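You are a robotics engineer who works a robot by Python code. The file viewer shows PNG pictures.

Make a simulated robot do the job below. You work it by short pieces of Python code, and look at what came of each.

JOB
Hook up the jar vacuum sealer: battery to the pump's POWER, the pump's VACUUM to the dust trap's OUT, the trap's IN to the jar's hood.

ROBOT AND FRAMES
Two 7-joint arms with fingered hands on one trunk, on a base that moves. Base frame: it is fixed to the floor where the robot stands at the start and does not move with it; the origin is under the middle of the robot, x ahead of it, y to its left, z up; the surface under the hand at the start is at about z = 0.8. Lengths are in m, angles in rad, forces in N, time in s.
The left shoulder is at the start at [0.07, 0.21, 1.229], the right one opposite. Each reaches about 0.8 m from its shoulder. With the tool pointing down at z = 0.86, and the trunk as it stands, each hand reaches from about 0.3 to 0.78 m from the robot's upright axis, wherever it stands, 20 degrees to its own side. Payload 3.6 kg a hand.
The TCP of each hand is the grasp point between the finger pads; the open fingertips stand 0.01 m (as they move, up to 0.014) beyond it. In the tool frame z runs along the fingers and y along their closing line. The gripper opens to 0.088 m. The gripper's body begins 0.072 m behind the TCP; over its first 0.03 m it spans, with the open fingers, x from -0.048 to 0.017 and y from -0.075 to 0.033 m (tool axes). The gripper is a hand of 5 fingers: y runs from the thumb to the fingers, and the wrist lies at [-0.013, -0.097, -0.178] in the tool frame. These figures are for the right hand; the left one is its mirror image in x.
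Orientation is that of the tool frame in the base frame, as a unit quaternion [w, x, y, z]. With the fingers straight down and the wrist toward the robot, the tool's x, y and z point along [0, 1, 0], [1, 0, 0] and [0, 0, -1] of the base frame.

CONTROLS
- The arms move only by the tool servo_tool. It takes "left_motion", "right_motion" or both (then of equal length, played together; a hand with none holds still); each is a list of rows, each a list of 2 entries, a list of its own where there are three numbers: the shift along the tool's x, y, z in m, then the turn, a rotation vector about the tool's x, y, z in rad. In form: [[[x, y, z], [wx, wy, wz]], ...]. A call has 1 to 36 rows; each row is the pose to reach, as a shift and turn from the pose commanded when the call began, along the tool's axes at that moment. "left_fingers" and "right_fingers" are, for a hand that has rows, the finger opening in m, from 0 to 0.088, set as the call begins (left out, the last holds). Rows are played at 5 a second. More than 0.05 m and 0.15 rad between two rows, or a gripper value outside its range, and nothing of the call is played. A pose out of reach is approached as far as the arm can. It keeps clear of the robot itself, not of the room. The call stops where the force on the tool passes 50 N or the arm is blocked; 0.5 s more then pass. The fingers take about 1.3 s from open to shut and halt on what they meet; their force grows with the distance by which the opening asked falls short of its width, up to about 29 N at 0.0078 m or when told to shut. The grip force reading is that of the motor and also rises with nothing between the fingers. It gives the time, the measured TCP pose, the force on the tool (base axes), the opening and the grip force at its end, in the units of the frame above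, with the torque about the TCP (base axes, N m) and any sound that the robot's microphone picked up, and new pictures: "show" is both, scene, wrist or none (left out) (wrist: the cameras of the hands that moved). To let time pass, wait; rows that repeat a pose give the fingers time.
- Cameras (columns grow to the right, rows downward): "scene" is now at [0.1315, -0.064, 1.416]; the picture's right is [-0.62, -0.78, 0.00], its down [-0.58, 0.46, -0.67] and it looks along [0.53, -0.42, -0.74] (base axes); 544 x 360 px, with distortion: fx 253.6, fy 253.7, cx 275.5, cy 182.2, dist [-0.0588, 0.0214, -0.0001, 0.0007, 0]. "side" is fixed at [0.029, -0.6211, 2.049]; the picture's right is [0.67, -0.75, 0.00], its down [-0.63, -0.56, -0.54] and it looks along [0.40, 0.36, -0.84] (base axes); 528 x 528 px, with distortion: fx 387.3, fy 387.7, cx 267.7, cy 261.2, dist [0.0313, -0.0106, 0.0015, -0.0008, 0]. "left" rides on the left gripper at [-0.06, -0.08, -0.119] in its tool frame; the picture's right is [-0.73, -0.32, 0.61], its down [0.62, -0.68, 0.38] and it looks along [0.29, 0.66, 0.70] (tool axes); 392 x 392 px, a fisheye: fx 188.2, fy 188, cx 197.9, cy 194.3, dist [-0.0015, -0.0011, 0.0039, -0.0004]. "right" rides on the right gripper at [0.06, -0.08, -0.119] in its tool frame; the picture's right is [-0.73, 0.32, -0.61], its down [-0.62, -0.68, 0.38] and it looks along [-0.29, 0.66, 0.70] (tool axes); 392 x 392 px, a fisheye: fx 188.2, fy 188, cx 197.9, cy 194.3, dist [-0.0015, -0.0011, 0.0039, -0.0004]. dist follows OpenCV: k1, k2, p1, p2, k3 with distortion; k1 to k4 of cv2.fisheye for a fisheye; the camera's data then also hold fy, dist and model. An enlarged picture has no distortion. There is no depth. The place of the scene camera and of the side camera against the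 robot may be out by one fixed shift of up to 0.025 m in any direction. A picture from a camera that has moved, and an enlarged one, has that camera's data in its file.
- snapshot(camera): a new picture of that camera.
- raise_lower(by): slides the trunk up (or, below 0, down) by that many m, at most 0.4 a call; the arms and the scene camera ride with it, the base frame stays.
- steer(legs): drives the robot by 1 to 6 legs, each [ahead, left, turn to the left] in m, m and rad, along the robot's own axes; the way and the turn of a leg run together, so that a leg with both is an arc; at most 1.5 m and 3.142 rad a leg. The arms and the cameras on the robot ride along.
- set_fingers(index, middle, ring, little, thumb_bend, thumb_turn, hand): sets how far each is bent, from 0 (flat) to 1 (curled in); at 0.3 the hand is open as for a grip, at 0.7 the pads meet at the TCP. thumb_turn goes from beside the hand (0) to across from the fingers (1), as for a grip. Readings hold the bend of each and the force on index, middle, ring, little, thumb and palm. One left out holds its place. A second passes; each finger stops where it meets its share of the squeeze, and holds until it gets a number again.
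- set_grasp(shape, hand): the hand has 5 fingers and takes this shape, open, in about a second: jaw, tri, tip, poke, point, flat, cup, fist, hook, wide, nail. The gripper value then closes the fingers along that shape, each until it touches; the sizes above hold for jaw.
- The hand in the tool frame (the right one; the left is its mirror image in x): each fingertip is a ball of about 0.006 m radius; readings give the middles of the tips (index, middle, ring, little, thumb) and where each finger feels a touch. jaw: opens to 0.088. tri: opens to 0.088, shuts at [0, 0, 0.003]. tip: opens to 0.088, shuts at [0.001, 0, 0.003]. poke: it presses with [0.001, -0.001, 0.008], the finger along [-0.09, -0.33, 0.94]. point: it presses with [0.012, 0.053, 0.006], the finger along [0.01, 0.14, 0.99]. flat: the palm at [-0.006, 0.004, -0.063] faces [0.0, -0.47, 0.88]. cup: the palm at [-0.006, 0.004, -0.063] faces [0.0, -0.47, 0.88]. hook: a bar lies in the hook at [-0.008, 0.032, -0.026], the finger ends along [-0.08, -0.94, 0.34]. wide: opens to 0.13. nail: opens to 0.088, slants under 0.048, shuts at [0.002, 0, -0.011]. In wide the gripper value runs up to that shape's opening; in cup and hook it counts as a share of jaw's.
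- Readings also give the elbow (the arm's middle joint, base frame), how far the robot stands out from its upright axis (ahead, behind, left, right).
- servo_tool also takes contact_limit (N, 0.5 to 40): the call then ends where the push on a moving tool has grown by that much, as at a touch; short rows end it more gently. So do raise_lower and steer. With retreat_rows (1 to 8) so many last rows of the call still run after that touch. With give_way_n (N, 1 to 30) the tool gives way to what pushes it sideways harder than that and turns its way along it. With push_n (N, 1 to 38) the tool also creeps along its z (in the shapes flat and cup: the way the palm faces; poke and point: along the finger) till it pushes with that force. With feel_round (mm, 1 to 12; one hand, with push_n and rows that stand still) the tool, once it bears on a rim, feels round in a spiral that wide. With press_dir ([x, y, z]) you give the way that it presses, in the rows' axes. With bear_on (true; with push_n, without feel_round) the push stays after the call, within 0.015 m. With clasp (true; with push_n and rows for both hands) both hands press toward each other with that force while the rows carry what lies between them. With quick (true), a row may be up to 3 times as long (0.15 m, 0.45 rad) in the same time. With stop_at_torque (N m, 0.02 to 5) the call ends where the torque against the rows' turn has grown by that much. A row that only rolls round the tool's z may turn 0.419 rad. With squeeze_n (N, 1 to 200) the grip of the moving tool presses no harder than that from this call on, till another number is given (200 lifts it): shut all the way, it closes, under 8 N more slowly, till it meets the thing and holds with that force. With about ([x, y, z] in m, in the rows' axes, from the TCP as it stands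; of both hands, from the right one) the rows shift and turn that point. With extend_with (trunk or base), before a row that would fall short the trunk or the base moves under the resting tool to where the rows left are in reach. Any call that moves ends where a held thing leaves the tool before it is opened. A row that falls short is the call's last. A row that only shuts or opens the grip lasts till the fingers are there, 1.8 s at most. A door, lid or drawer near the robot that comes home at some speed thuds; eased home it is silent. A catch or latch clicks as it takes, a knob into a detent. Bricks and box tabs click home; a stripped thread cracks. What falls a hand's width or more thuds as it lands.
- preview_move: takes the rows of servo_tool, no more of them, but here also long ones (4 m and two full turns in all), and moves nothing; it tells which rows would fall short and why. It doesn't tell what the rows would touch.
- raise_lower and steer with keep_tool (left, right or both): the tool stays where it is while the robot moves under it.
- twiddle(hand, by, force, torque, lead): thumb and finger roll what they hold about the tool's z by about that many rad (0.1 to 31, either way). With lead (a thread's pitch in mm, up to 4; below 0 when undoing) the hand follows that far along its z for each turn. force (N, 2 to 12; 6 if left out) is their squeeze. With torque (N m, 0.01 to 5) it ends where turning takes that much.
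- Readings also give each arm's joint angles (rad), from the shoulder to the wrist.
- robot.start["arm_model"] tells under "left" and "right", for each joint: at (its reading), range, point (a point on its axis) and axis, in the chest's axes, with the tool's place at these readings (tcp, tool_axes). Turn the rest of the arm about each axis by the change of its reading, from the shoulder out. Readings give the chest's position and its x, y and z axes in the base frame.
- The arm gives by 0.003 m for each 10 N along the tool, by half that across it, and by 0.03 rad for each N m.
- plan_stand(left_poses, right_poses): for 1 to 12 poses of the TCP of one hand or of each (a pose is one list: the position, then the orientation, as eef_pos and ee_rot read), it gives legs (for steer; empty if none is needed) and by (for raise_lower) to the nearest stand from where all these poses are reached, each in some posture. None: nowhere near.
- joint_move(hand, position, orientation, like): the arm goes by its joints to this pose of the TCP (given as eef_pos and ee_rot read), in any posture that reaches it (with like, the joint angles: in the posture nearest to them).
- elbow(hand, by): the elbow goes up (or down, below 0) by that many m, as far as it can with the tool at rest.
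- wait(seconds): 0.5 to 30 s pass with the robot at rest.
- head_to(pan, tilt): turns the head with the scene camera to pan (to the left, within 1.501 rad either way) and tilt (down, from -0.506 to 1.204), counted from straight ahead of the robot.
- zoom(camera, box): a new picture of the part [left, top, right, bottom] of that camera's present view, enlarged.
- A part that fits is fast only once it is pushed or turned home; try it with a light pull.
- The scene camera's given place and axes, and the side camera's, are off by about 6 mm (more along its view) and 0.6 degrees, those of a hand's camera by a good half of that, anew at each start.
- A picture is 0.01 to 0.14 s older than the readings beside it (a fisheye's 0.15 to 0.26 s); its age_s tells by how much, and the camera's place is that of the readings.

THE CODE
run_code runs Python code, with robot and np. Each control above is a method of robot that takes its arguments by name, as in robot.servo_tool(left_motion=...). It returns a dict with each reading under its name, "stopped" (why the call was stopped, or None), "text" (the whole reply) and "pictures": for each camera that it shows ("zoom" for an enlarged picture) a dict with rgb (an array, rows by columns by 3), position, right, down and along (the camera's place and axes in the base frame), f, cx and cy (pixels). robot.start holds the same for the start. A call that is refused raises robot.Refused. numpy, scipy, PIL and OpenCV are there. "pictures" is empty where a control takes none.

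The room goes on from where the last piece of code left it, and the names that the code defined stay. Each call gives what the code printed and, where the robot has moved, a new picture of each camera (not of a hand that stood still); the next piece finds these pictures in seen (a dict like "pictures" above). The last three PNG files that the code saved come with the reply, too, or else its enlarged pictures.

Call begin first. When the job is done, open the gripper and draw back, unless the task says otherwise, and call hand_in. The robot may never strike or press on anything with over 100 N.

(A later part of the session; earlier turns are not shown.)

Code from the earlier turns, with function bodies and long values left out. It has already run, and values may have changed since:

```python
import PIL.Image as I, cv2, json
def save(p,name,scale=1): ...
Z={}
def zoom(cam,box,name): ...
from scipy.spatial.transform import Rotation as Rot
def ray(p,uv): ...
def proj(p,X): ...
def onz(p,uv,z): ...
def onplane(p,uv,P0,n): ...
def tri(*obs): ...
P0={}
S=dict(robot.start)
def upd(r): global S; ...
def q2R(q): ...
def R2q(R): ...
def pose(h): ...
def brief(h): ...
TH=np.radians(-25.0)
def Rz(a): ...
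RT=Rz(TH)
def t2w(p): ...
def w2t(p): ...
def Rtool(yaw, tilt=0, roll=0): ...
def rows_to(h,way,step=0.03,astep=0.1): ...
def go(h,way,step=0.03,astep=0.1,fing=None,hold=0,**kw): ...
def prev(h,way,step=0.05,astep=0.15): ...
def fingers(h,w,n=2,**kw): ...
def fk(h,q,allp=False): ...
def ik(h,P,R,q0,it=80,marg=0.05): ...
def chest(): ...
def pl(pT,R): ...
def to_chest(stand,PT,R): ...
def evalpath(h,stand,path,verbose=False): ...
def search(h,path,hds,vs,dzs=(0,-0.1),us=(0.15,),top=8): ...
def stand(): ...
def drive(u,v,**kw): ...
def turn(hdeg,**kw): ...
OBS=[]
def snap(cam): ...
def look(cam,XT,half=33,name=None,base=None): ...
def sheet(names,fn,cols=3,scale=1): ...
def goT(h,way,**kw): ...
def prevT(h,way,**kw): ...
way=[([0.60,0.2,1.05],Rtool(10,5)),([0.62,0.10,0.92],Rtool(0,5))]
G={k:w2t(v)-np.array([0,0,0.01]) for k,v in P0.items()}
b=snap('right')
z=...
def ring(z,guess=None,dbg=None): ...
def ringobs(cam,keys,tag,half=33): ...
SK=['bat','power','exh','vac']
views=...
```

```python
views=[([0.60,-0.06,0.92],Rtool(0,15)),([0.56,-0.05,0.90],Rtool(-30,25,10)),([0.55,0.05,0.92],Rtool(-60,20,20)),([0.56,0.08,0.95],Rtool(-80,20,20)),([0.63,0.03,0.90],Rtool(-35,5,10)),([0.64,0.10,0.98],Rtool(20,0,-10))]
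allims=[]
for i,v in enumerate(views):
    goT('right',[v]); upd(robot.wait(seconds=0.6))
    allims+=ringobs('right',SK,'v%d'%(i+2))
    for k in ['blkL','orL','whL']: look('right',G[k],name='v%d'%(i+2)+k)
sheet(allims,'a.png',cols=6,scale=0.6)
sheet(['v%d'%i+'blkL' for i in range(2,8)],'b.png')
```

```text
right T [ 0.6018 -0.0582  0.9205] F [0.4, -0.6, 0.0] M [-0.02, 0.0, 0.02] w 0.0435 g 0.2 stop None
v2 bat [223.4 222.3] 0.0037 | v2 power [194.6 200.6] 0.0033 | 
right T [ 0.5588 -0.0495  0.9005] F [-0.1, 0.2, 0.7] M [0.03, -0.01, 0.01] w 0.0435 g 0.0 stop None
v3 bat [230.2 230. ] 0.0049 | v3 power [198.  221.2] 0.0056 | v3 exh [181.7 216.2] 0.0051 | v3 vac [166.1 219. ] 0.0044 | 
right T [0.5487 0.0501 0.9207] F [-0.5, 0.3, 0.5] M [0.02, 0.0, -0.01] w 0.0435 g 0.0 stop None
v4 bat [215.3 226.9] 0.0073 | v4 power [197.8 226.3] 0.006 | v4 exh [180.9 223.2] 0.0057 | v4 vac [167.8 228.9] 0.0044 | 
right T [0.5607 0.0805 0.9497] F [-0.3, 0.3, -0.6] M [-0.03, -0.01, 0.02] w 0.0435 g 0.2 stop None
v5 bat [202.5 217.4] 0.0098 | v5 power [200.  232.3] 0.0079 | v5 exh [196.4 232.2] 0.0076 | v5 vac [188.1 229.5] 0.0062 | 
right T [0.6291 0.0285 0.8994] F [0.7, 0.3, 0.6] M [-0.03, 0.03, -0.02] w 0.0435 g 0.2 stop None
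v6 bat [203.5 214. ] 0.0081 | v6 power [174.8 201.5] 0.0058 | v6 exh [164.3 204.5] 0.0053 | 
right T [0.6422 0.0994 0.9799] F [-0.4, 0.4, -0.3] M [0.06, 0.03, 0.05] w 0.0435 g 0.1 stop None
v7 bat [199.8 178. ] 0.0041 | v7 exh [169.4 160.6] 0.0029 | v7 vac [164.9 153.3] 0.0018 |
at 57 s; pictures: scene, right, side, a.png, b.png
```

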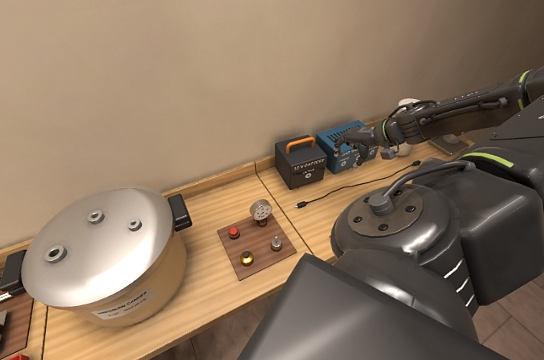

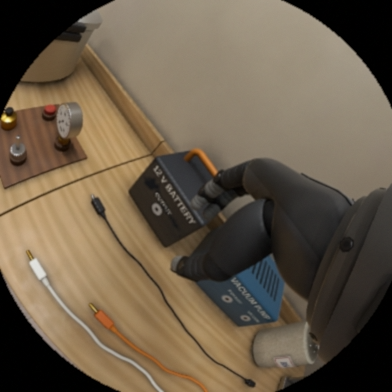

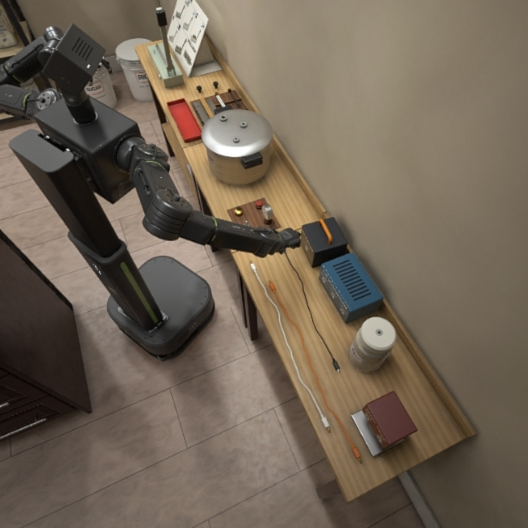

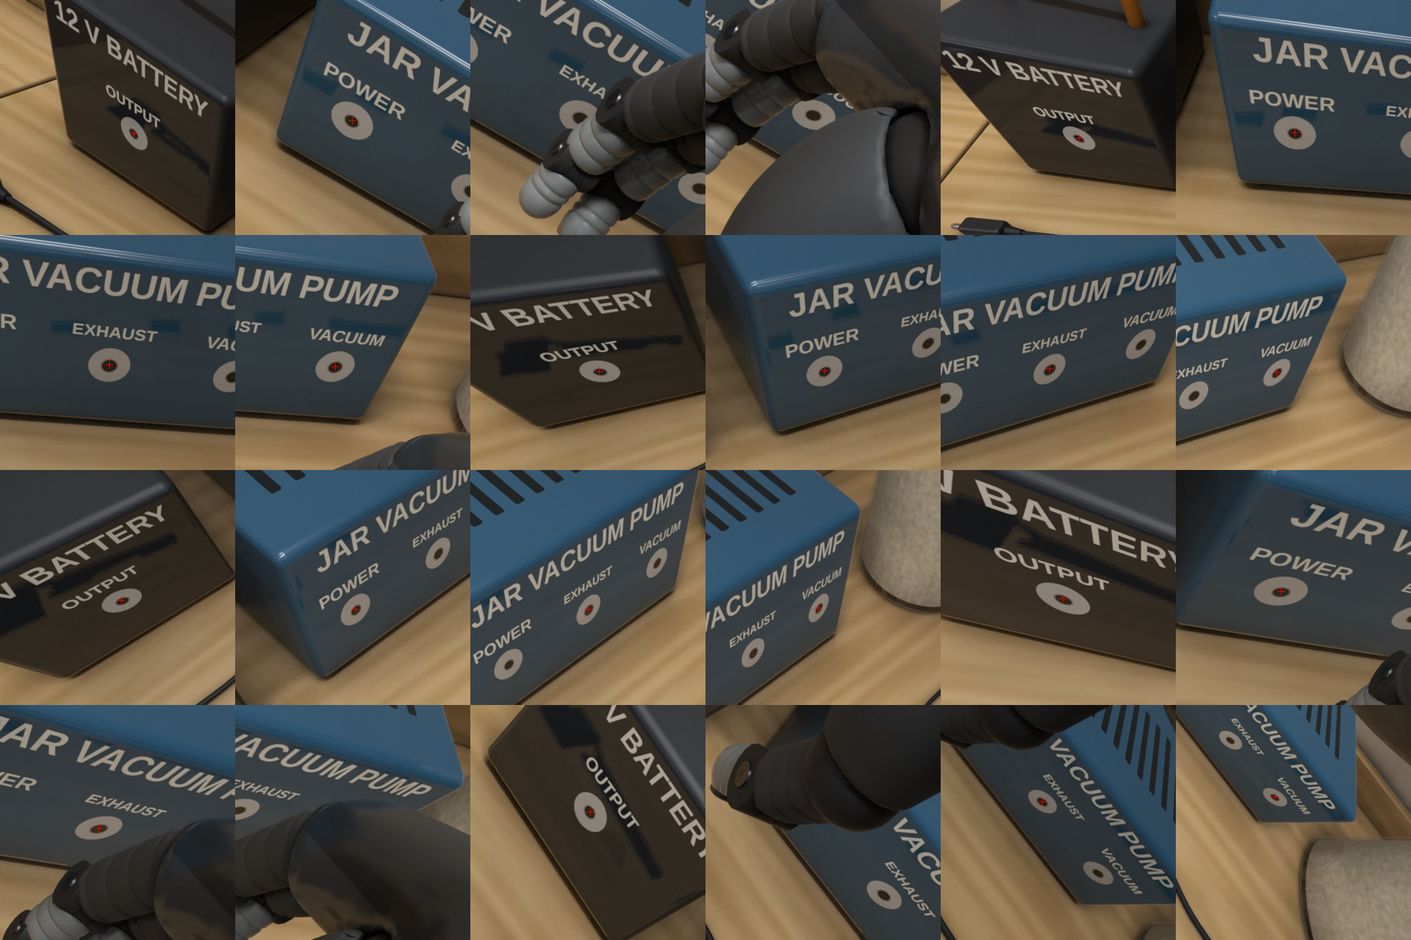

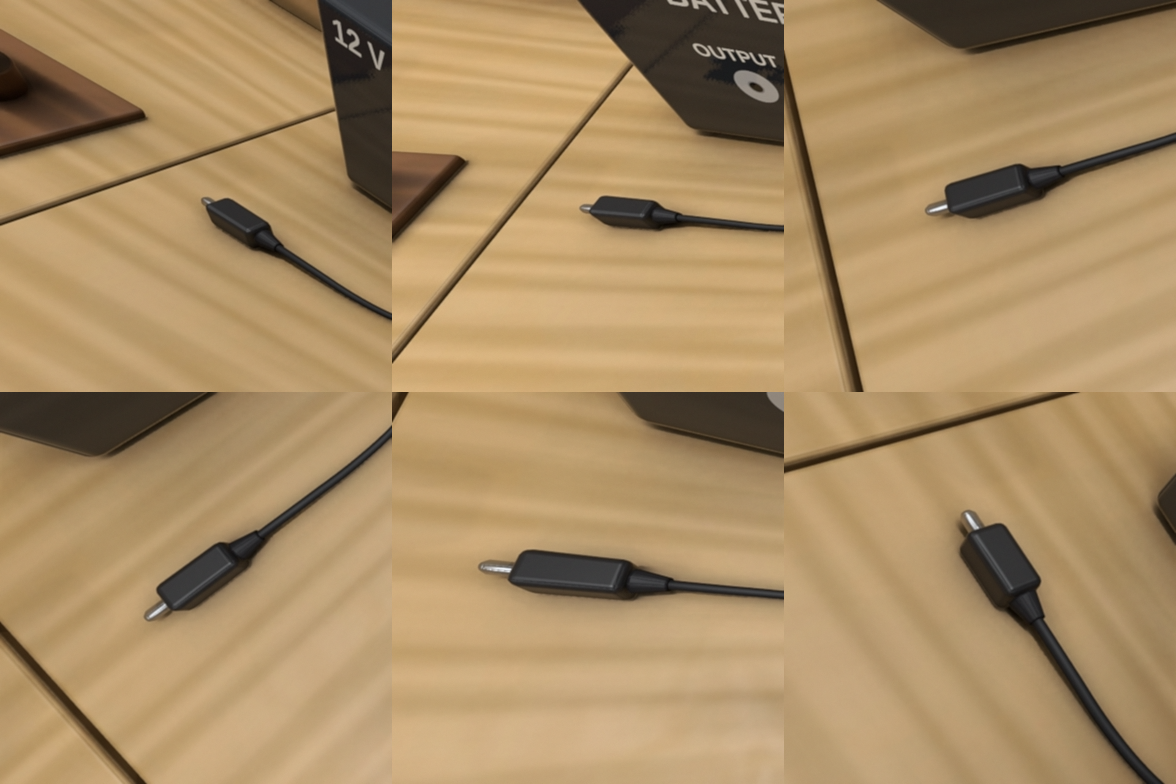

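```python
from scipy.optimize import least_squares
CAL={c:np.zeros(6) for c in ('left','right','scene','side')}
SHIFT={'scene':np.zeros(3)}
def cor(z,x=None,cam=None):
    cam=cam or z['cam']; x=CAL[cam] if x is None else x
    Rc=np.array([z['right'],z['down'],z['along']],float).T; U,_,Vt=np.linalg.svd(Rc); Rc=U@Vt
    o=dict(z); o['position']=np.array(z['position'])+Rc@x[:3]; Rn=Rc@Rot.from_rotvec(x[3:]).as_matrix()
    o['right'],o['down'],o['along']=Rn[:,0],Rn[:,1],Rn[:,2]; return o
def bundle(obs,cams,verbose=True,fixed={}):
    keys=sorted({o[2] for o in obs}-set(fixed))
    def unpack(x): return {c:x[6*i:6*i+6] for i,c in enumerate(cams)},{**{k:x[6*len(cams)+3*i:][:3] for i,k in enumerate(keys)},**fixed}
    def res(x):
        C_,X=unpack(x); r=[]
        for cam,z,k,uv in obs:
            zc=cor(z,C_.get(cam,CAL[cam])); o,d=ray(zc,uv); e=t2w(X[k])-o; dist=e@d; r+=list((e-dist*d)/(0.0003+0.001*dist))
        for c in cams: r+=list(C_[c][:3]/(0.003 if c in('left','right') else 0.015))+list(C_[c][3:]/(0.005 if c in('left','right') else 0.01))
        return np.array(r)
    x0=np.r_[np.concatenate([CAL[c] for c in cams]) if cams else [],np.concatenate([G[k] for k in keys]) if keys else []]
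    s=least_squares(res,x0,x_scale=0.001,loss='soft_l1',f_scale=2); C_,X=unpack(s.x)
    sd=np.sqrt(np.diag(np.linalg.inv(s.jac.T@s.jac)))
    if verbose:
        for i,c in enumerate(cams): print(c,C_[c],'sd',sd[6*i:6*i+6])
        for i,k in enumerate(keys): print(k,X[k],'sd',sd[6*len(cams)+3*i:][:3])
        print('res',np.round(np.linalg.norm(s.fun[:3*len(obs)].reshape(-1,3),axis=1),1))
    return C_,X
C_,X=bundle(OBS,['right'])
CAL.update(C_); G.update(X)
for cam,z,k,uv in OBS[:8]:
    zc=cor(z); n=t2w([1,0,0])
    for key in('cont','hcont'):
        pts=np.array([w2t(onplane(zc,c,t2w(G[k]),n)) for c in z['ring'][key][::5]]); print(k,key,np.ptp(pts[:,1]).round(4),np.ptp(pts[:,2]).round(4),end=' ')
    print()
```

```text
right [-0.0013 -0.0021  0.0048  0.0027 -0.0012 -0.0012] sd [0.0015 0.0008 0.0015 0.003  0.0034 0.0026]
bat [0.7437 0.143  0.851 ] sd [0.001  0.0005 0.0017]
exh [ 0.7409 -0.0636  0.8452] sd [0.001  0.001  0.0015]
power [0.7406 0.0016 0.8454] sd [0.0008 0.0007 0.0015]
vac [ 0.7407 -0.1281  0.8458] sd [0.0015 0.0015 0.0019]
res [0.7 0.8 1.1 0.6 1.  0.7 0.6 1.  0.8 0.7 0.6 0.6 0.3 0.3 0.5 0.7 0.2 0.3 0.2 0.  0.3]
bat cont 0.0208 0.0209 bat hcont 0.0071 0.0072 
bat cont 0.0194 0.0209 bat hcont 0.0067 0.0073 
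power cont 0.0211 0.021 power hcont 0.0075 0.0075 
bat cont 0.0197 0.0209 bat hcont 0.0067 0.007 
power cont 0.0211 0.0211 power hcont 0.0072 0.0072 
exh cont 0.0211 0.0213 exh hcont 0.008 0.008 
vac cont 0.0209 0.021 vac hcont 0.0079 0.008 
bat cont 0.02 0.0208 bat hcont 0.007 0.0073
at 57 s; pictures: none, as the robot has not moved
```

```python
from scipy.spatial import ConvexHull
from scipy.ndimage import map_coordinates, gaussian_filter
def faceyaw(keys,obs=None):
    obs=[o for o in (obs or OBS) if o[2] in keys]
    def res(x):
        n=t2w([np.cos(x[0]),np.sin(x[0]),0]); r=[]
        for cam,z,k,uv in obs:
            zc=cor(z); pts=np.array([onplane(zc,c,t2w(G[k]),n) for c in z['ring']['cont'][::12]])
            e1=np.cross([0,0,1],n); q=np.c_[pts@e1,pts[:,2]]
            A=np.c_[2*q,np.ones(len(q))]; s=np.linalg.lstsq(A,(q**2).sum(1),rcond=None)[0]; rad=np.linalg.norm(q-s[:2],axis=1); r+=list(rad/rad.mean()-1)
        return np.array(r)
    s=least_squares(res,[0.0]); return np.degrees(s.x[0]),np.std(s.fun)
print('bat',faceyaw(['bat']),'pump',faceyaw(['power','exh','vac']))
def pproj(z,X):
    d=np.asarray(X)-z['position']; zz=d@z['along']; return np.c_[d@z['right']/zz*z['f']+z['cx'],d@z['down']/zz*z['f']+z['cy']]
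_s=np.array([[np.cos(a)*np.cos(e),np.sin(a)*np.cos(e),np.sin(e)] for a in np.radians([0,22.5,45,67.5,90]) for e in np.radians([0,22.5,45,67.5])]+[[0,0,1]])
_an=np.linspace(0,2*np.pi,24,endpoint=False)
def parts(D):
    a,b,c,r,Lt,rt,Lc,rc0,rc1=D
    body=np.vstack([(np.array([a-r,b-r,c-r])+r*_s)*np.array([i,j,k]) for i in(-1,1) for j in(-1,1) for k in(-1,1)])
    circ=lambda x,rr:np.c_[np.full(24,x),rr*np.cos(_an),rr*np.sin(_an)]
    tip=np.vstack([circ(a,rt),circ(a+Lt-0.6*rt,rt),circ(a+Lt-0.2*rt,0.85*rt),circ(a+Lt,0.5*rt)])
    cone=np.vstack([circ(-a,rc0),circ(-a-Lc,rc1)])
    cable=np.vstack([circ(-a-Lc,rc1*0.8),circ(-a-Lc-0.01,rc1*0.8)])
    return [body,tip,cone,cable]
def hulls(z,P,R,D):
    out=[]
    for pt in parts(D):
        q=pproj(z,pt@R.T+P); out.append(q[ConvexHull(q).vertices])
    return out
def inside(h,p,m=0): return cv2.pointPolygonTest(h.astype(np.float32),(float(p[0]),float(p[1])),True)>-m
def edges(z,P,R,D,rng,use=(0,1,2),mask=None):
    if 'sm' not in z: z['sm']=gaussian_filter(np.sqrt(np.asarray(z['rgb']).astype(float)+8),(0.8,0.8,0))
    hs=hulls(z,P,R,D); E=[]; H,W=z['sm'].shape[:2]
    for i in use:
        h=hs[i]; hh=np.vstack([h,h[:1]]); L=np.r_[0,np.cumsum(np.linalg.norm(np.diff(hh,axis=0),axis=1))]
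        for s in np.arange(0,L[-1],4.0):
            f=lambda s:np.array([np.interp(s%L[-1],L,hh[:,0]),np.interp(s%L[-1],L,hh[:,1])])
            p=f(s); t=f(s+1)-f(s-1); t/=np.linalg.norm(t); n=np.array([t[1],-t[0]])
            if n@(p-h.mean(0))<0:n=-n
            if any(inside(hs[j],p,2.5) for j in range(4) if j!=i): continue
            if not(rng+2<p[0]<W-rng-2 and rng+2<p[1]<H-rng-2): continue
            if mask is not None and mask(p): continue
            ss=np.arange(-rng-1,rng+1.01,0.5); prof=0
            for o in(-1.5,0,1.5):
                q=p+o*t+ss[:,None]*n; prof=prof+np.stack([map_coordinates(z['sm'][:,:,c],[q[:,1],q[:,0]],order=1) for c in range(3)],1)/3
            gd=prof[4:]-prof[:-4]; g=np.linalg.norm(gd,axis=1)+1.5*np.linalg.norm(gd-gd.mean(1,keepdims=True),axis=1); sm=ss[2:-2]
            k=int(np.argmax(g*np.exp(-0.5*(sm/(1.0*rng))**2)))
            if g[k]<0.6: continue
            E.append((i,n,p+sm[k]*n))
    return E
def fitplug(zs,P,R,D,free=(),rngs=(8,5,3,2),prior=None,use=(0,1,2),dof=(0,1,2,3,4,5),verbose=True):
    # zs: corrected pictures in the frame of P,R.  prior: fn(P,R)->residuals
    P=np.array(P,float);D=np.array(D,float);free=list(free);dof=list(dof)
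    for rng in rngs:
        Es=[edges(z,P,R,D,rng,use,z.get('mask')) for z in zs]
        def un(x):
            y=np.zeros(6);y[dof]=x[:len(dof)];DD=D.copy();DD[free]+=x[len(dof):]*1e-3
            return P+R@y[:3]*1e-3,R@Rot.from_rotvec(y[3:]*0.03).as_matrix(),DD
        def res(x):
            p,r,DD=un(x); pr=parts(DD); out=[]
            for z,E in zip(zs,Es):
                if not E: continue
                q=[pproj(z,pt@r.T+p) for pt in pr[:3]]
                for i in use:
                    N=np.array([e[1] for e in E if e[0]==i]);M=np.array([e[2] for e in E if e[0]==i])
                    if len(N): out.append(((q[i]@N.T).max(0)-(N*M).sum(1))*z.get('wt',1))
            out.append(x*0.3)
            if prior: out.append(prior(p,r))
            return np.concatenate(out)
        s=least_squares(res,np.zeros(len(dof)+len(free)),loss='cauchy',f_scale=max(1,rng/3),diff_step=None,x_scale=1.0,jac='3-point')
        P,R,D=un(s.x)
    if verbose: print('n',[len(E) for E in Es],'med res',np.median(np.abs(s.fun)).round(2))
    return P,R,D
def overlay(z,P,R,D,crop=None,sc=2):
    im=cv2.resize(np.asarray(z['rgb']).astype(np.uint8),None,fx=sc,fy=sc,interpolation=cv2.INTER_CUBIC)
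    hs=hulls(z,P,R,D)
    for h in hs[:3]: cv2.polylines(im,[np.round(((h+0.5)*sc-0.5)*8).astype(np.int32)],True,(0,255,255),1,cv2.LINE_AA,3)
    if crop:
        c=(pproj(z,[P])[0]*sc).astype(int); x0=int(np.clip(c[0]-crop,0,im.shape[1]-2*crop));y0=int(np.clip(c[1]-crop,0,im.shape[0]-2*crop)); im=im[y0:y0+2*crop,x0:x0+2*crop]
    return im
def axisR(ax,up=(0,0,1)):
    ax=np.array(ax,float);ax/=np.linalg.norm(ax);y=np.cross(up,ax);y/=np.linalg.norm(y);return np.c_[ax,y,np.cross(ax,y)]
zs=[cor(Z['v%dblkL'%i]) for i in range(1,8)]
tp,e=tri((zs[0],(133,135)),(zs[3],(141,211)),(zs[5],(87,175)),(zs[6],(183,119)));print(w2t(tp),e)
ce,e=tri((zs[0],(270,243)),(zs[3],(275,174)),(zs[5],(277,192)),(zs[6],(253,228)));print(w2t(ce),e,np.linalg.norm(tp-ce))
ax=(tp-ce)/np.linalg.norm(tp-ce)
Db=[0.014,0.008,0.0055,0.002,0.010,0.0027,0.011,0.005,0.003]
Pb,Rb,Db=fitplug(zs,(tp+ce)/2,axisR(ax),Db,free=range(9),rngs=(10,8,6,4,3))
print(w2t(Pb),RT.T@Rb,Db)
sheet([overlay(z,Pb,Rb,Db,crop=200) for z in zs],'a.png',cols=4,scale=0.8)
```

```text
bat (np.float64(-4.964387559717987), np.float64(0.004554725269715552)) pump (np.float64(0.39792705552121194), np.float64(0.004784916993911352))
[0.6803 0.227  0.8105] [0.0003, 0.0004, 0.0003, 0.0004]
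[0.6771 0.1814 0.8089] [0.0007, 0.0009, 0.0006, 0.0004] 0.04575825004994224
n [104, 50, 53, 81, 81, 104, 81] med res 0.52
[0.6796 0.2049 0.8071] [[ 0.0546 -0.9955 -0.0774]
 [ 0.9949  0.0608 -0.0808]
 [ 0.0851 -0.0726  0.9937]] [0.014  0.0069 0.0084 0.0039 0.0089 0.0007 0.014  0.005  0.003 ]
at 57 s; pictures: a.png
```

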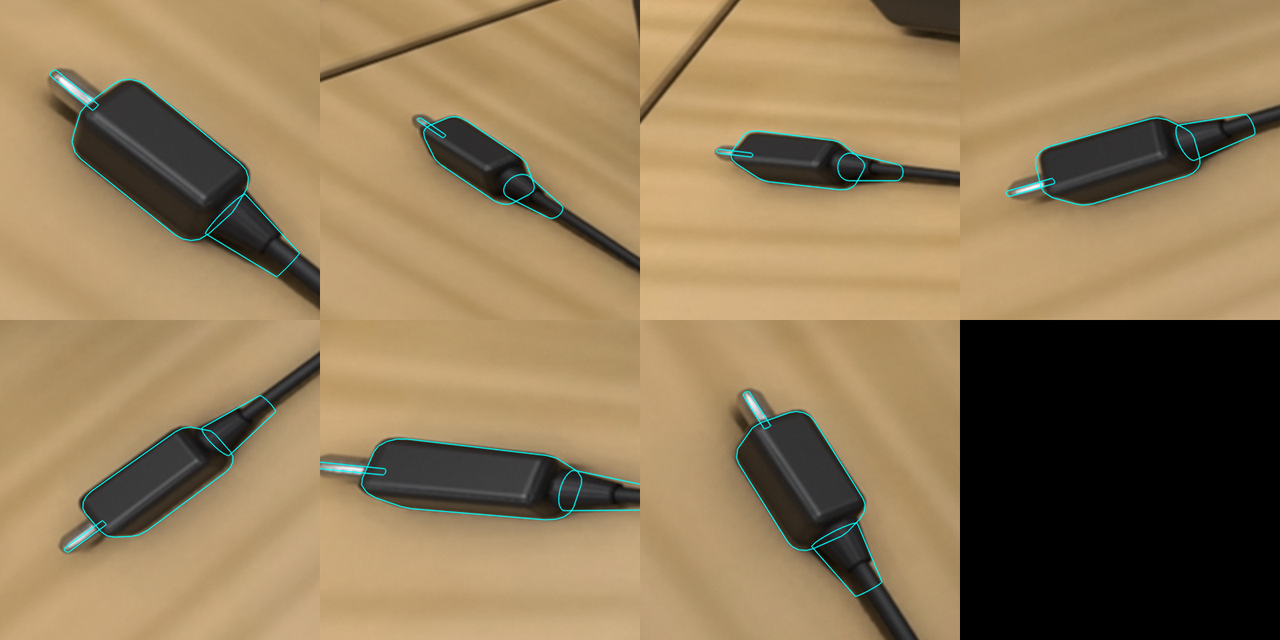

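```python
axb=np.array([ax[0],ax[1],0]); Rb=axisR(axb)
Db=np.array([0.013,0.007,0.006,0.0018,0.010,0.0027,0.010,0.005,0.003])
Pb=tp-Rb[:,0]*(Db[0]+Db[4]); Pb[2]=0.8095
print(w2t(Pb),np.degrees(np.arctan2(*w2t(axb)[[1,0]])))
sheet([overlay(z,Pb,Rb,Db,crop=290,sc=3) for z in [zs[0],zs[3],zs[5],zs[6]]],'a.png',cols=2)
```

```text
[0.6787 0.2041 0.8095] 86.07137862694333
at 57 s; pictures: a.png
```

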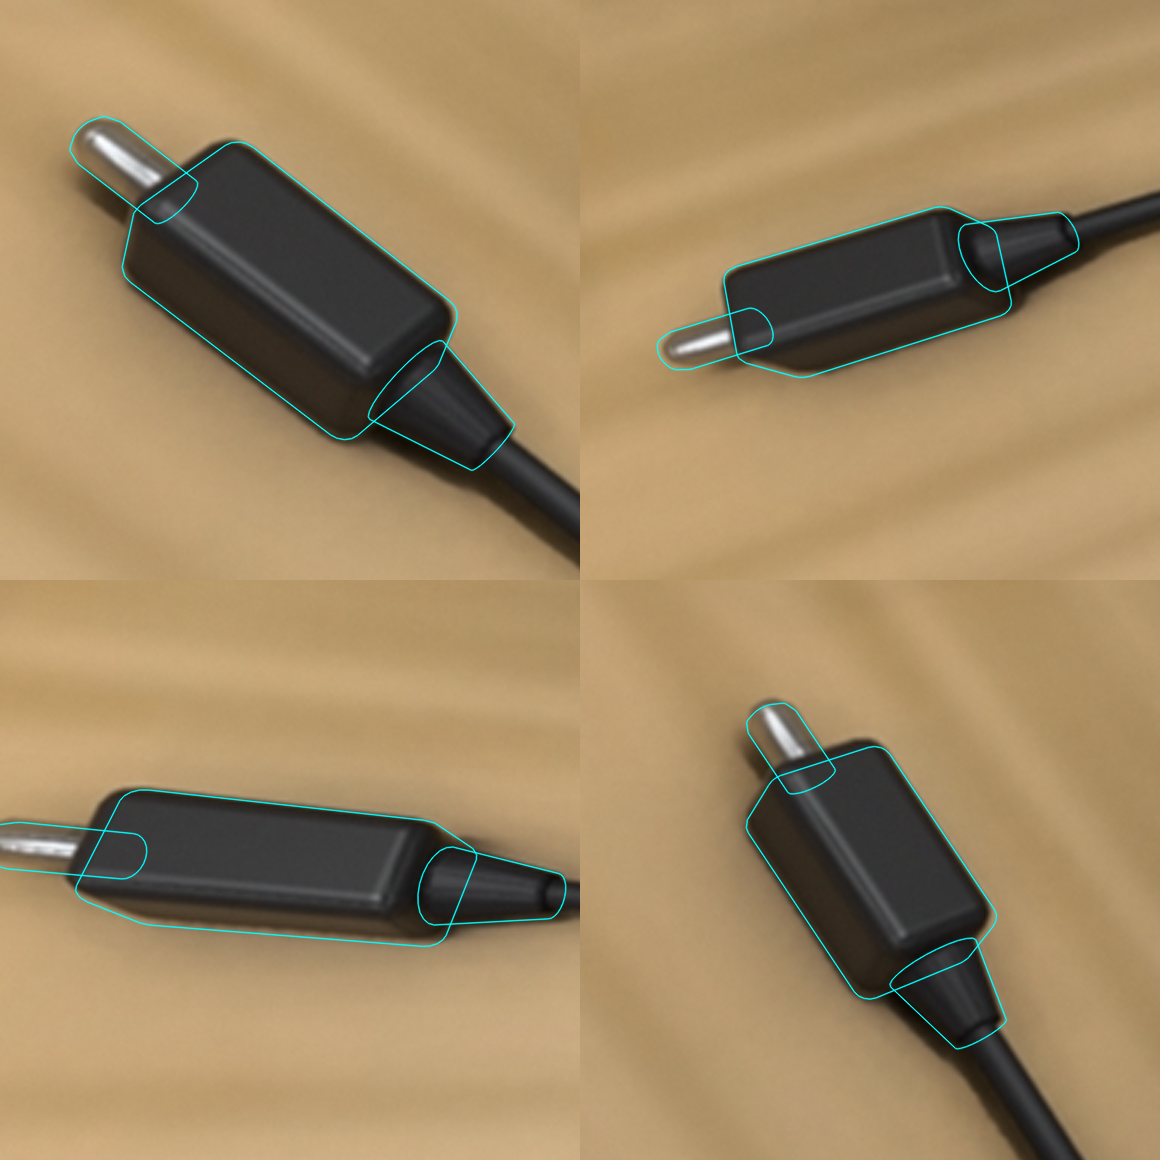

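```python
PT=w2t(Pb); yawp=86.07-90
axT=np.array([np.cos(np.radians(86.07)),np.sin(np.radians(86.07)),0])
Rg=Rtool(yawp,5,-3)
tg=PT-0.0015*axT
goT('right',[([0.66,0.2,0.93],Rg),([tg[0],tg[1],0.845],Rg)],fing=0.032,step=0.02,contact_limit=5)
upd(robot.wait(seconds=0.5)); goT('right',[([tg[0],tg[1],0.83],Rg)],step=0.01,contact_limit=4); upd(robot.wait(seconds=0.6))
def tips(h,n=1):
    ft=np.array(S[h+'_fingertips']); p,R=pose(h); return np.array([w2t(p+R@ft[i]) for i in (0,1,4)])
print(tips('right'),S['right_fingertips'])
z=look('right',PT+[0,0,0.01],half=45,name='h1'); zc=cor(z)
im=overlay(zc,Pb,Rb,Db)
for t in tips('right'):
    uv=proj(zc,t2w(t)); d=(t2w(t)-zc['position'])@zc['along']; cv2.circle(im,tuple(int(x*2) for x in uv),int(2*0.006*zc['f']/d),(255,0,0),1,cv2.LINE_AA)
I.fromarray(im).save('a.png')
look('scene',PT,half=30,name='s'); save(Z['s'],'b.png')
```

```text
right T [0.6771 0.2042 0.8439] F [-0.6, 0.7, 0.1] M [-0.01, -0.03, 0.0] w 0.0325 g 0.0 stop None
right T [0.6786 0.2034 0.831 ] F [0.5, -0.2, -0.3] M [0.0, 0.01, -0.01] w 0.0325 g 0.0 stop None
[[0.7015 0.2085 0.83  ]
 [0.7002 0.1945 0.8284]
 [0.6557 0.2057 0.8279]] [[0.0068, 0.0224, 0.0028], [-0.0073, 0.022, 0.0032], [-0.0212, -0.0059, -0.0467], [-0.0302, -0.0071, -0.0523], [0.0005, -0.0231, 0.0021]]
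at 68 s; pictures: scene, right, side, a.png, b.png
```

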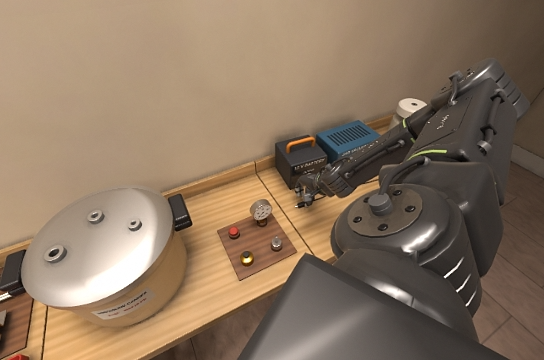

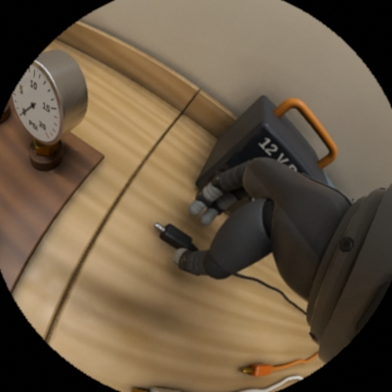

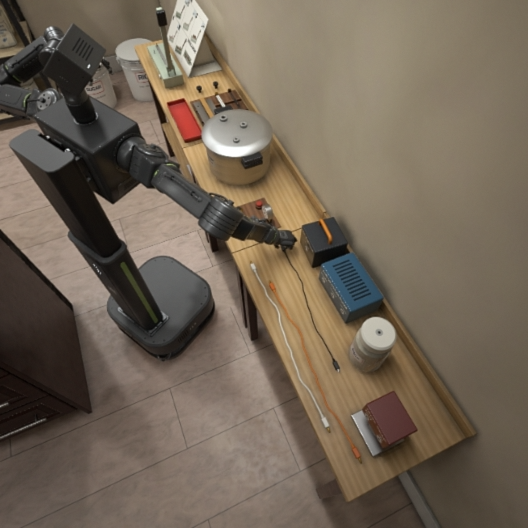

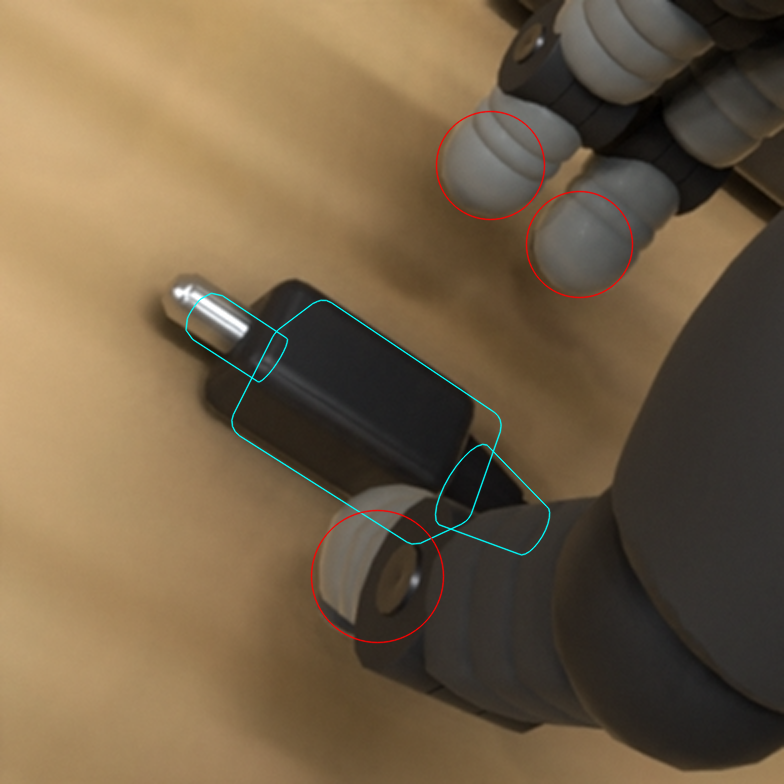

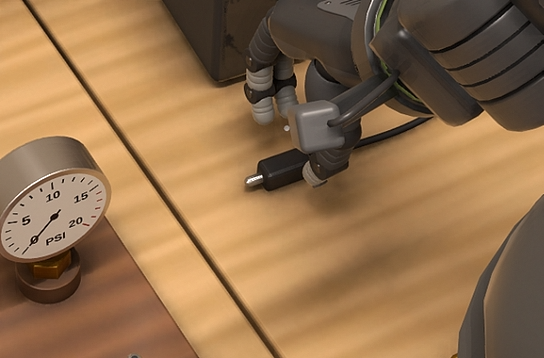

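```python
def fitflat(zc,P,R,D,rngs=(14,8,4,3),use=(0,)):
    return fitplug([zc],P,R,D,rngs=rngs,use=use,dof=(0,1,5))
Pn=Pb+Rb[:,0]*0.0035
z1=cor(Z['h1']); z1['mask']=lambda p:p[1]>235
P1,R1,_=fitflat(z1,Pn,Rb,Db,rngs=(5,3)); print(S['time_s'],w2t(P1),w2t(R1[:,0]))
upd(robot.wait(seconds=5))
z2=cor(look('right',PT+[0,0,0.01],half=45,name='h2')); z2['mask']=z1['mask']
P2,R2,_=fitflat(z2,P1,R1,Db,rngs=(5,3)); print(S['time_s'],w2t(P2),w2t(R2[:,0]),S['robot x, y, heading'])
for i in range(1,8):
    a_,b_,_=fitflat(cor(Z['v%dblkL'%i]),Pb,Rb,Db,rngs=(5,3)); print(i,w2t(a_),Z['v%dblkL'%i]['stand'])
sheet([overlay(z1,P1,R1,Db),overlay(z2,P2,R2,Db)],'a.png',scale=0.8)
```

```text
n [58] med res 0.04
67.8 [0.6791 0.2081 0.8095] [0.066  0.9978 0.    ]
n [59] med res 0.24
72.8 [0.6792 0.2082 0.8095] [0.0627 0.998  0.    ] [0.351, 0.4089, 0.089]
n [61] med res 0.32
1 [0.6783 0.2041 0.8095] [0.351, 0.4089, 0.089]
n [33] med res 0.17
2 [0.6785 0.2044 0.8095] [0.351, 0.4089, 0.089]
n [35] med res 0.36
3 [0.6781 0.2033 0.8095] [0.351, 0.4089, 0.089]
n [48] med res 0.14
4 [0.6784 0.2034 0.8095] [0.351, 0.4089, 0.089]
n [49] med res 0.27
5 [0.6794 0.2047 0.8095] [0.351, 0.4089, 0.089]
n [65] med res 0.51
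6 [0.6791 0.2044 0.8095] [0.351, 0.4089, 0.089]
n [47] med res 0.25
7 [0.6785 0.2047 0.8095] [0.351, 0.4089, 0.089]
at 73 s; pictures: scene, side, a.png
```

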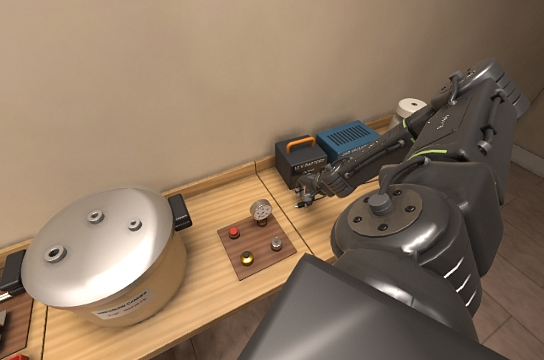

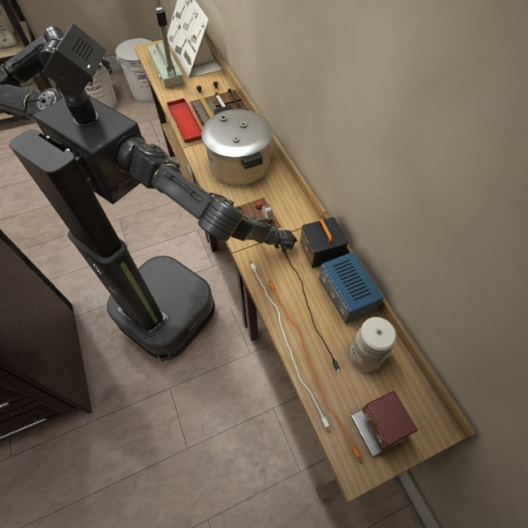

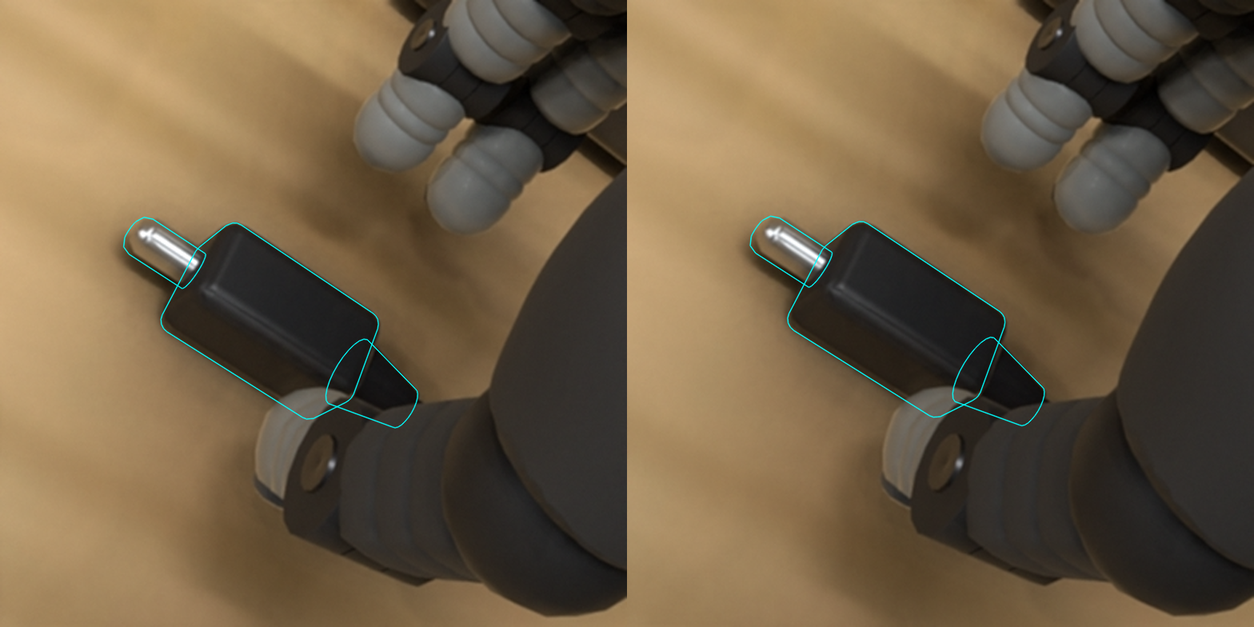

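```python
def rect(zc,u0,u1,v0,v1,zt,res=0.0002):
    us=np.arange(u1,u0,-res);vs=np.arange(v1,v0,-res);V,U=np.meshgrid(vs,us)
    X=np.c_[U.ravel(),V.ravel(),np.full(U.size,zt)]@RT.T; q=pproj(zc,X)
    im=cv2.remap(np.asarray(zc['rgb']).astype(np.uint8),q[:,0].reshape(U.shape).astype(np.float32),q[:,1].reshape(U.shape).astype(np.float32),cv2.INTER_CUBIC)
    for u in np.arange(np.ceil(u0/0.02)*0.02,u1,0.02):
        for v in np.arange(np.ceil(v0/0.02)*0.02,v1,0.02): cv2.drawMarker(im,(int(round((v1-v)/res)),int(round((u1-u)/res))),(0,0,255),0,7,1)
    return im
z3=cor(look('right',[0.70,0.235,0.804],half=65,name='h3'))
zs_=[cor(Z['v%dblkL'%i]) for i in (1,4,7)]+[z3]
sheet([rect(z,0.64,0.76,0.17,0.29,0.8035) for z in zs_],'a.png',cols=2)
```

```text
at 73 s; pictures: a.png
```

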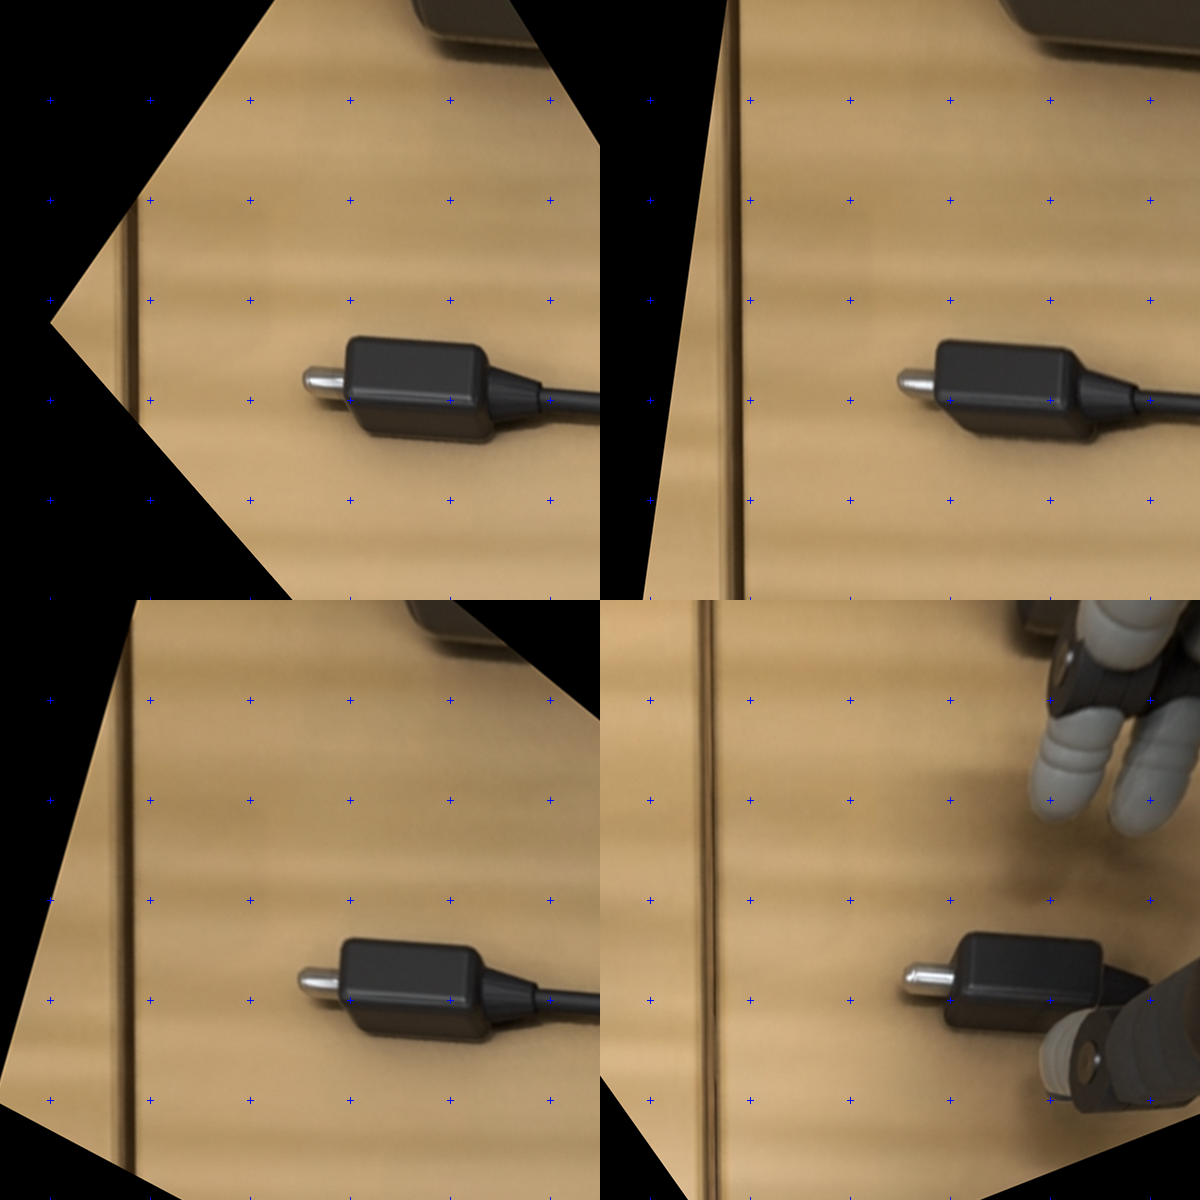

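```python
tg=w2t(P2)-0.0015*axT
goT('right',[([tg[0],tg[1],0.818],Rg)],step=0.01,contact_limit=3)
goT('right',[([tg[0],tg[1],0.800],Rg)],step=0.001,contact_limit=2)
upd(robot.wait(seconds=0.6)); brief('right'); print(tips('right'),S['right_finger forces'],S['right_mean force'])
z=look('right',PT+[0,0,0.0],half=45,name='h4'); zc=cor(z)
def drawtips(zc,im,h,sc=2):
    for t in tips(h):
        uv=proj(zc,t2w(t)); d=(t2w(t)-zc['position'])@zc['along']; cv2.circle(im,tuple(int(x*sc) for x in uv),int(sc*0.006*zc['f']/d),(255,0,0),1,cv2.LINE_AA)
    return im
I.fromarray(drawtips(zc,overlay(zc,P2,R2,Db),'right')).save('a.png')
look('scene',PT,half=30,name='s'); save(Z['s'],'b.png')
```

```text
right T [0.6799 0.2065 0.817 ] F [0.1, 0.2, 0.5] M [0.0, 0.02, 0.04] w 0.0325 g 0.0 stop None
right T [0.6808 0.2071 0.8109] F [0.0, -0.4, 2.9] M [0.06, 0.04, 0.04] w 0.0308 g 0.1 stop stopped in row 11 (right hand): the force on the tool changed by as much as was asked; the commanded pose now lies on the row's line, as far along as the tool got
right T [0.6806 0.2072 0.8106] F [-0.7, 1.1, 2.3] M [0.01, 0.04, 0.03] w 0.0318 g 0.0 stop None
[[0.7035 0.2127 0.8096]
 [0.7022 0.1987 0.8079]
 [0.6584 0.2091 0.807 ]] [0.0, 0.0, 0.0, 0.0, 1.8, 0.0] [0.04, 0.02, 3.15]
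at 77 s; pictures: scene, right, side, a.png, b.png
```

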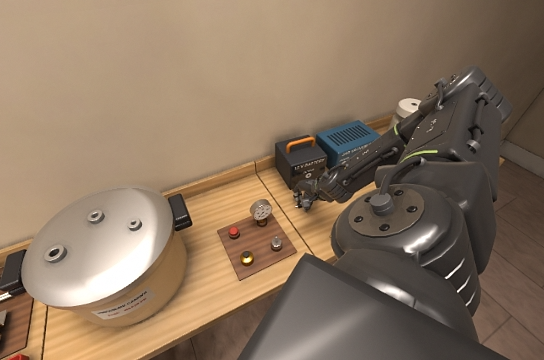

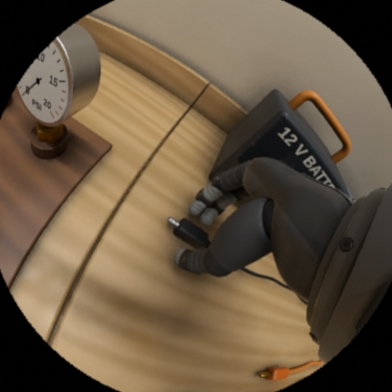

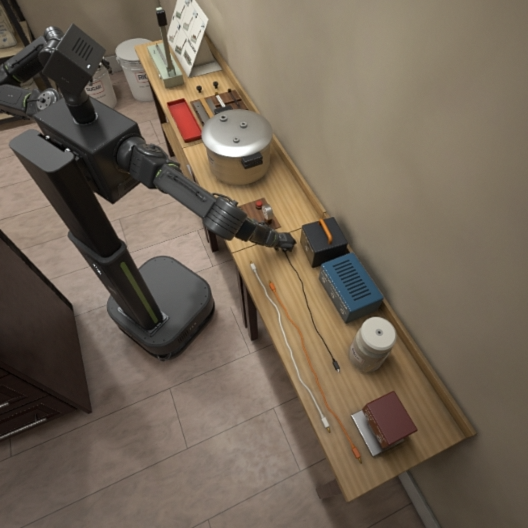

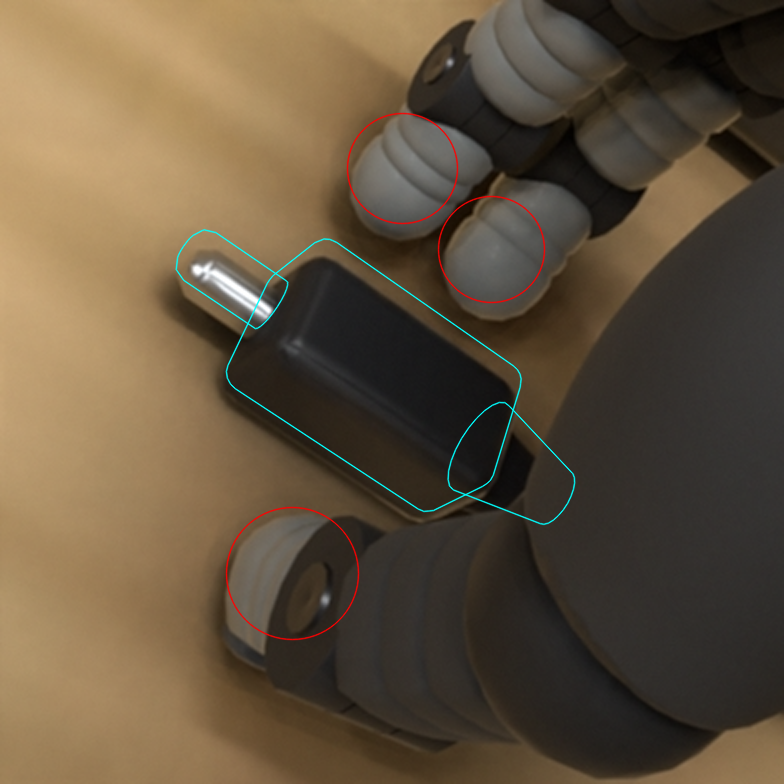

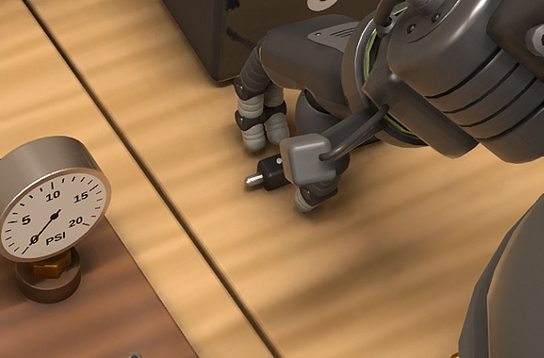

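```python
for n in ['v1bat','v2bat','v3bat','v4bat','v5bat','v6bat','v7bat','h1','h2','h3','h4']:
    z=Z[n];p,R=z['hp']; print(n,R.T@(z['position']-p),R.T@z['right'],R.T@z['along'],z['f'],z['cx'],z['cy'])
for i in range(3):
    r=upd(robot.wait(seconds=0.5)); print(r['right_eef_pos'],r['right_ee_rot'],r['right_fingertips'][:2],r['right_fingertips'][4],r['right_joint angles'],snap('right')['position'])
z=look('right',PT+[0,0,0.0],half=45,name='h5'); zc=cor(z);print(z['f'],z['cx'],z['cy'])
I.fromarray(drawtips(zc,overlay(zc,P2,R2,Db),'right')).save('a.png')
```

```text
v1bat [ 0.0592 -0.0787 -0.1193] [-0.7256  0.3227 -0.6077] [-0.2905  0.657   0.6956] 1037.1 328.5 391.8
v2bat [ 0.059  -0.0805 -0.1209] [-0.7264  0.3219 -0.6072] [-0.2897  0.6578  0.6952] 677.0 613.7 540.8
v3bat [ 0.0595 -0.0789 -0.1184] [-0.725   0.3225 -0.6087] [-0.2912  0.6575  0.695 ] 498.7 672.5 454.5
v4bat [ 0.0598 -0.0765 -0.1194] [-0.7262  0.3229 -0.6069] [-0.2892  0.6574  0.6958] 566.3 688.2 412.3
v5bat [ 0.0594 -0.0782 -0.119 ] [-0.7267  0.3201 -0.6078] [-0.2907  0.6584  0.6943] 624.3 733.6 258.3
v6bat [ 0.0598 -0.0797 -0.1199] [-0.7253  0.3228 -0.6081] [-0.2905  0.6571  0.6955] 576.9 669.4 454.8
v7bat [ 0.0596 -0.0801 -0.119 ] [-0.7255  0.3219 -0.6084] [-0.2912  0.6573  0.6951] 1028.0 427.6 94.2
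h1 [ 0.0586 -0.0781 -0.1197] [-0.7272  0.3214 -0.6064] [-0.2906  0.6563  0.6963] 738.6 258.4 22.6
h2 [ 0.0587 -0.0781 -0.1198] [-0.7272  0.3214 -0.6065] [-0.2906  0.6563  0.6963] 738.6 258.6 22.1
h3 [ 0.0587 -0.0781 -0.1198] [-0.7272  0.3214 -0.6065] [-0.2906  0.6563  0.6963] 477.5 329.4 161.8
h4 [ 0.0577 -0.0804 -0.1196] [-0.7273  0.3217 -0.6062] [-0.2897  0.6568  0.6962] 749.9 213.4 33.0
[0.7019, -0.1004, 0.811] [0.0, 0.86, 0.507, 0.053] [[0.0068, 0.0224, 0.0028], [-0.0073, 0.022, 0.0032]] [0.0001, -0.0224, 0.0025] [0.983, 1.712, -1.995, 1.85, -0.22, -0.457, 2.257] [ 0.6512 -0.017   0.9303]
[0.7039, -0.1, 0.8118] [0.0, 0.86, 0.507, 0.053] [[0.0068, 0.0224, 0.0028], [-0.0073, 0.022, 0.0032]] [-0.0001, -0.0223, 0.0033] [0.983, 1.712, -1.991, 1.85, -0.216, -0.457, 2.251] [ 0.6513 -0.0171  0.9309]
[0.7038, -0.1001, 0.8117] [-0.001, 0.86, 0.508, 0.053] [[0.0068, 0.0224, 0.0028], [-0.0073, 0.022, 0.0032]] [-0.0001, -0.0223, 0.0033] [0.983, 1.712, -1.991, 1.85, -0.216, -0.456, 2.253] [ 0.6512 -0.0172  0.9308]
749.9 215.4 32.2
at 79 s; pictures: scene, side, a.png
```

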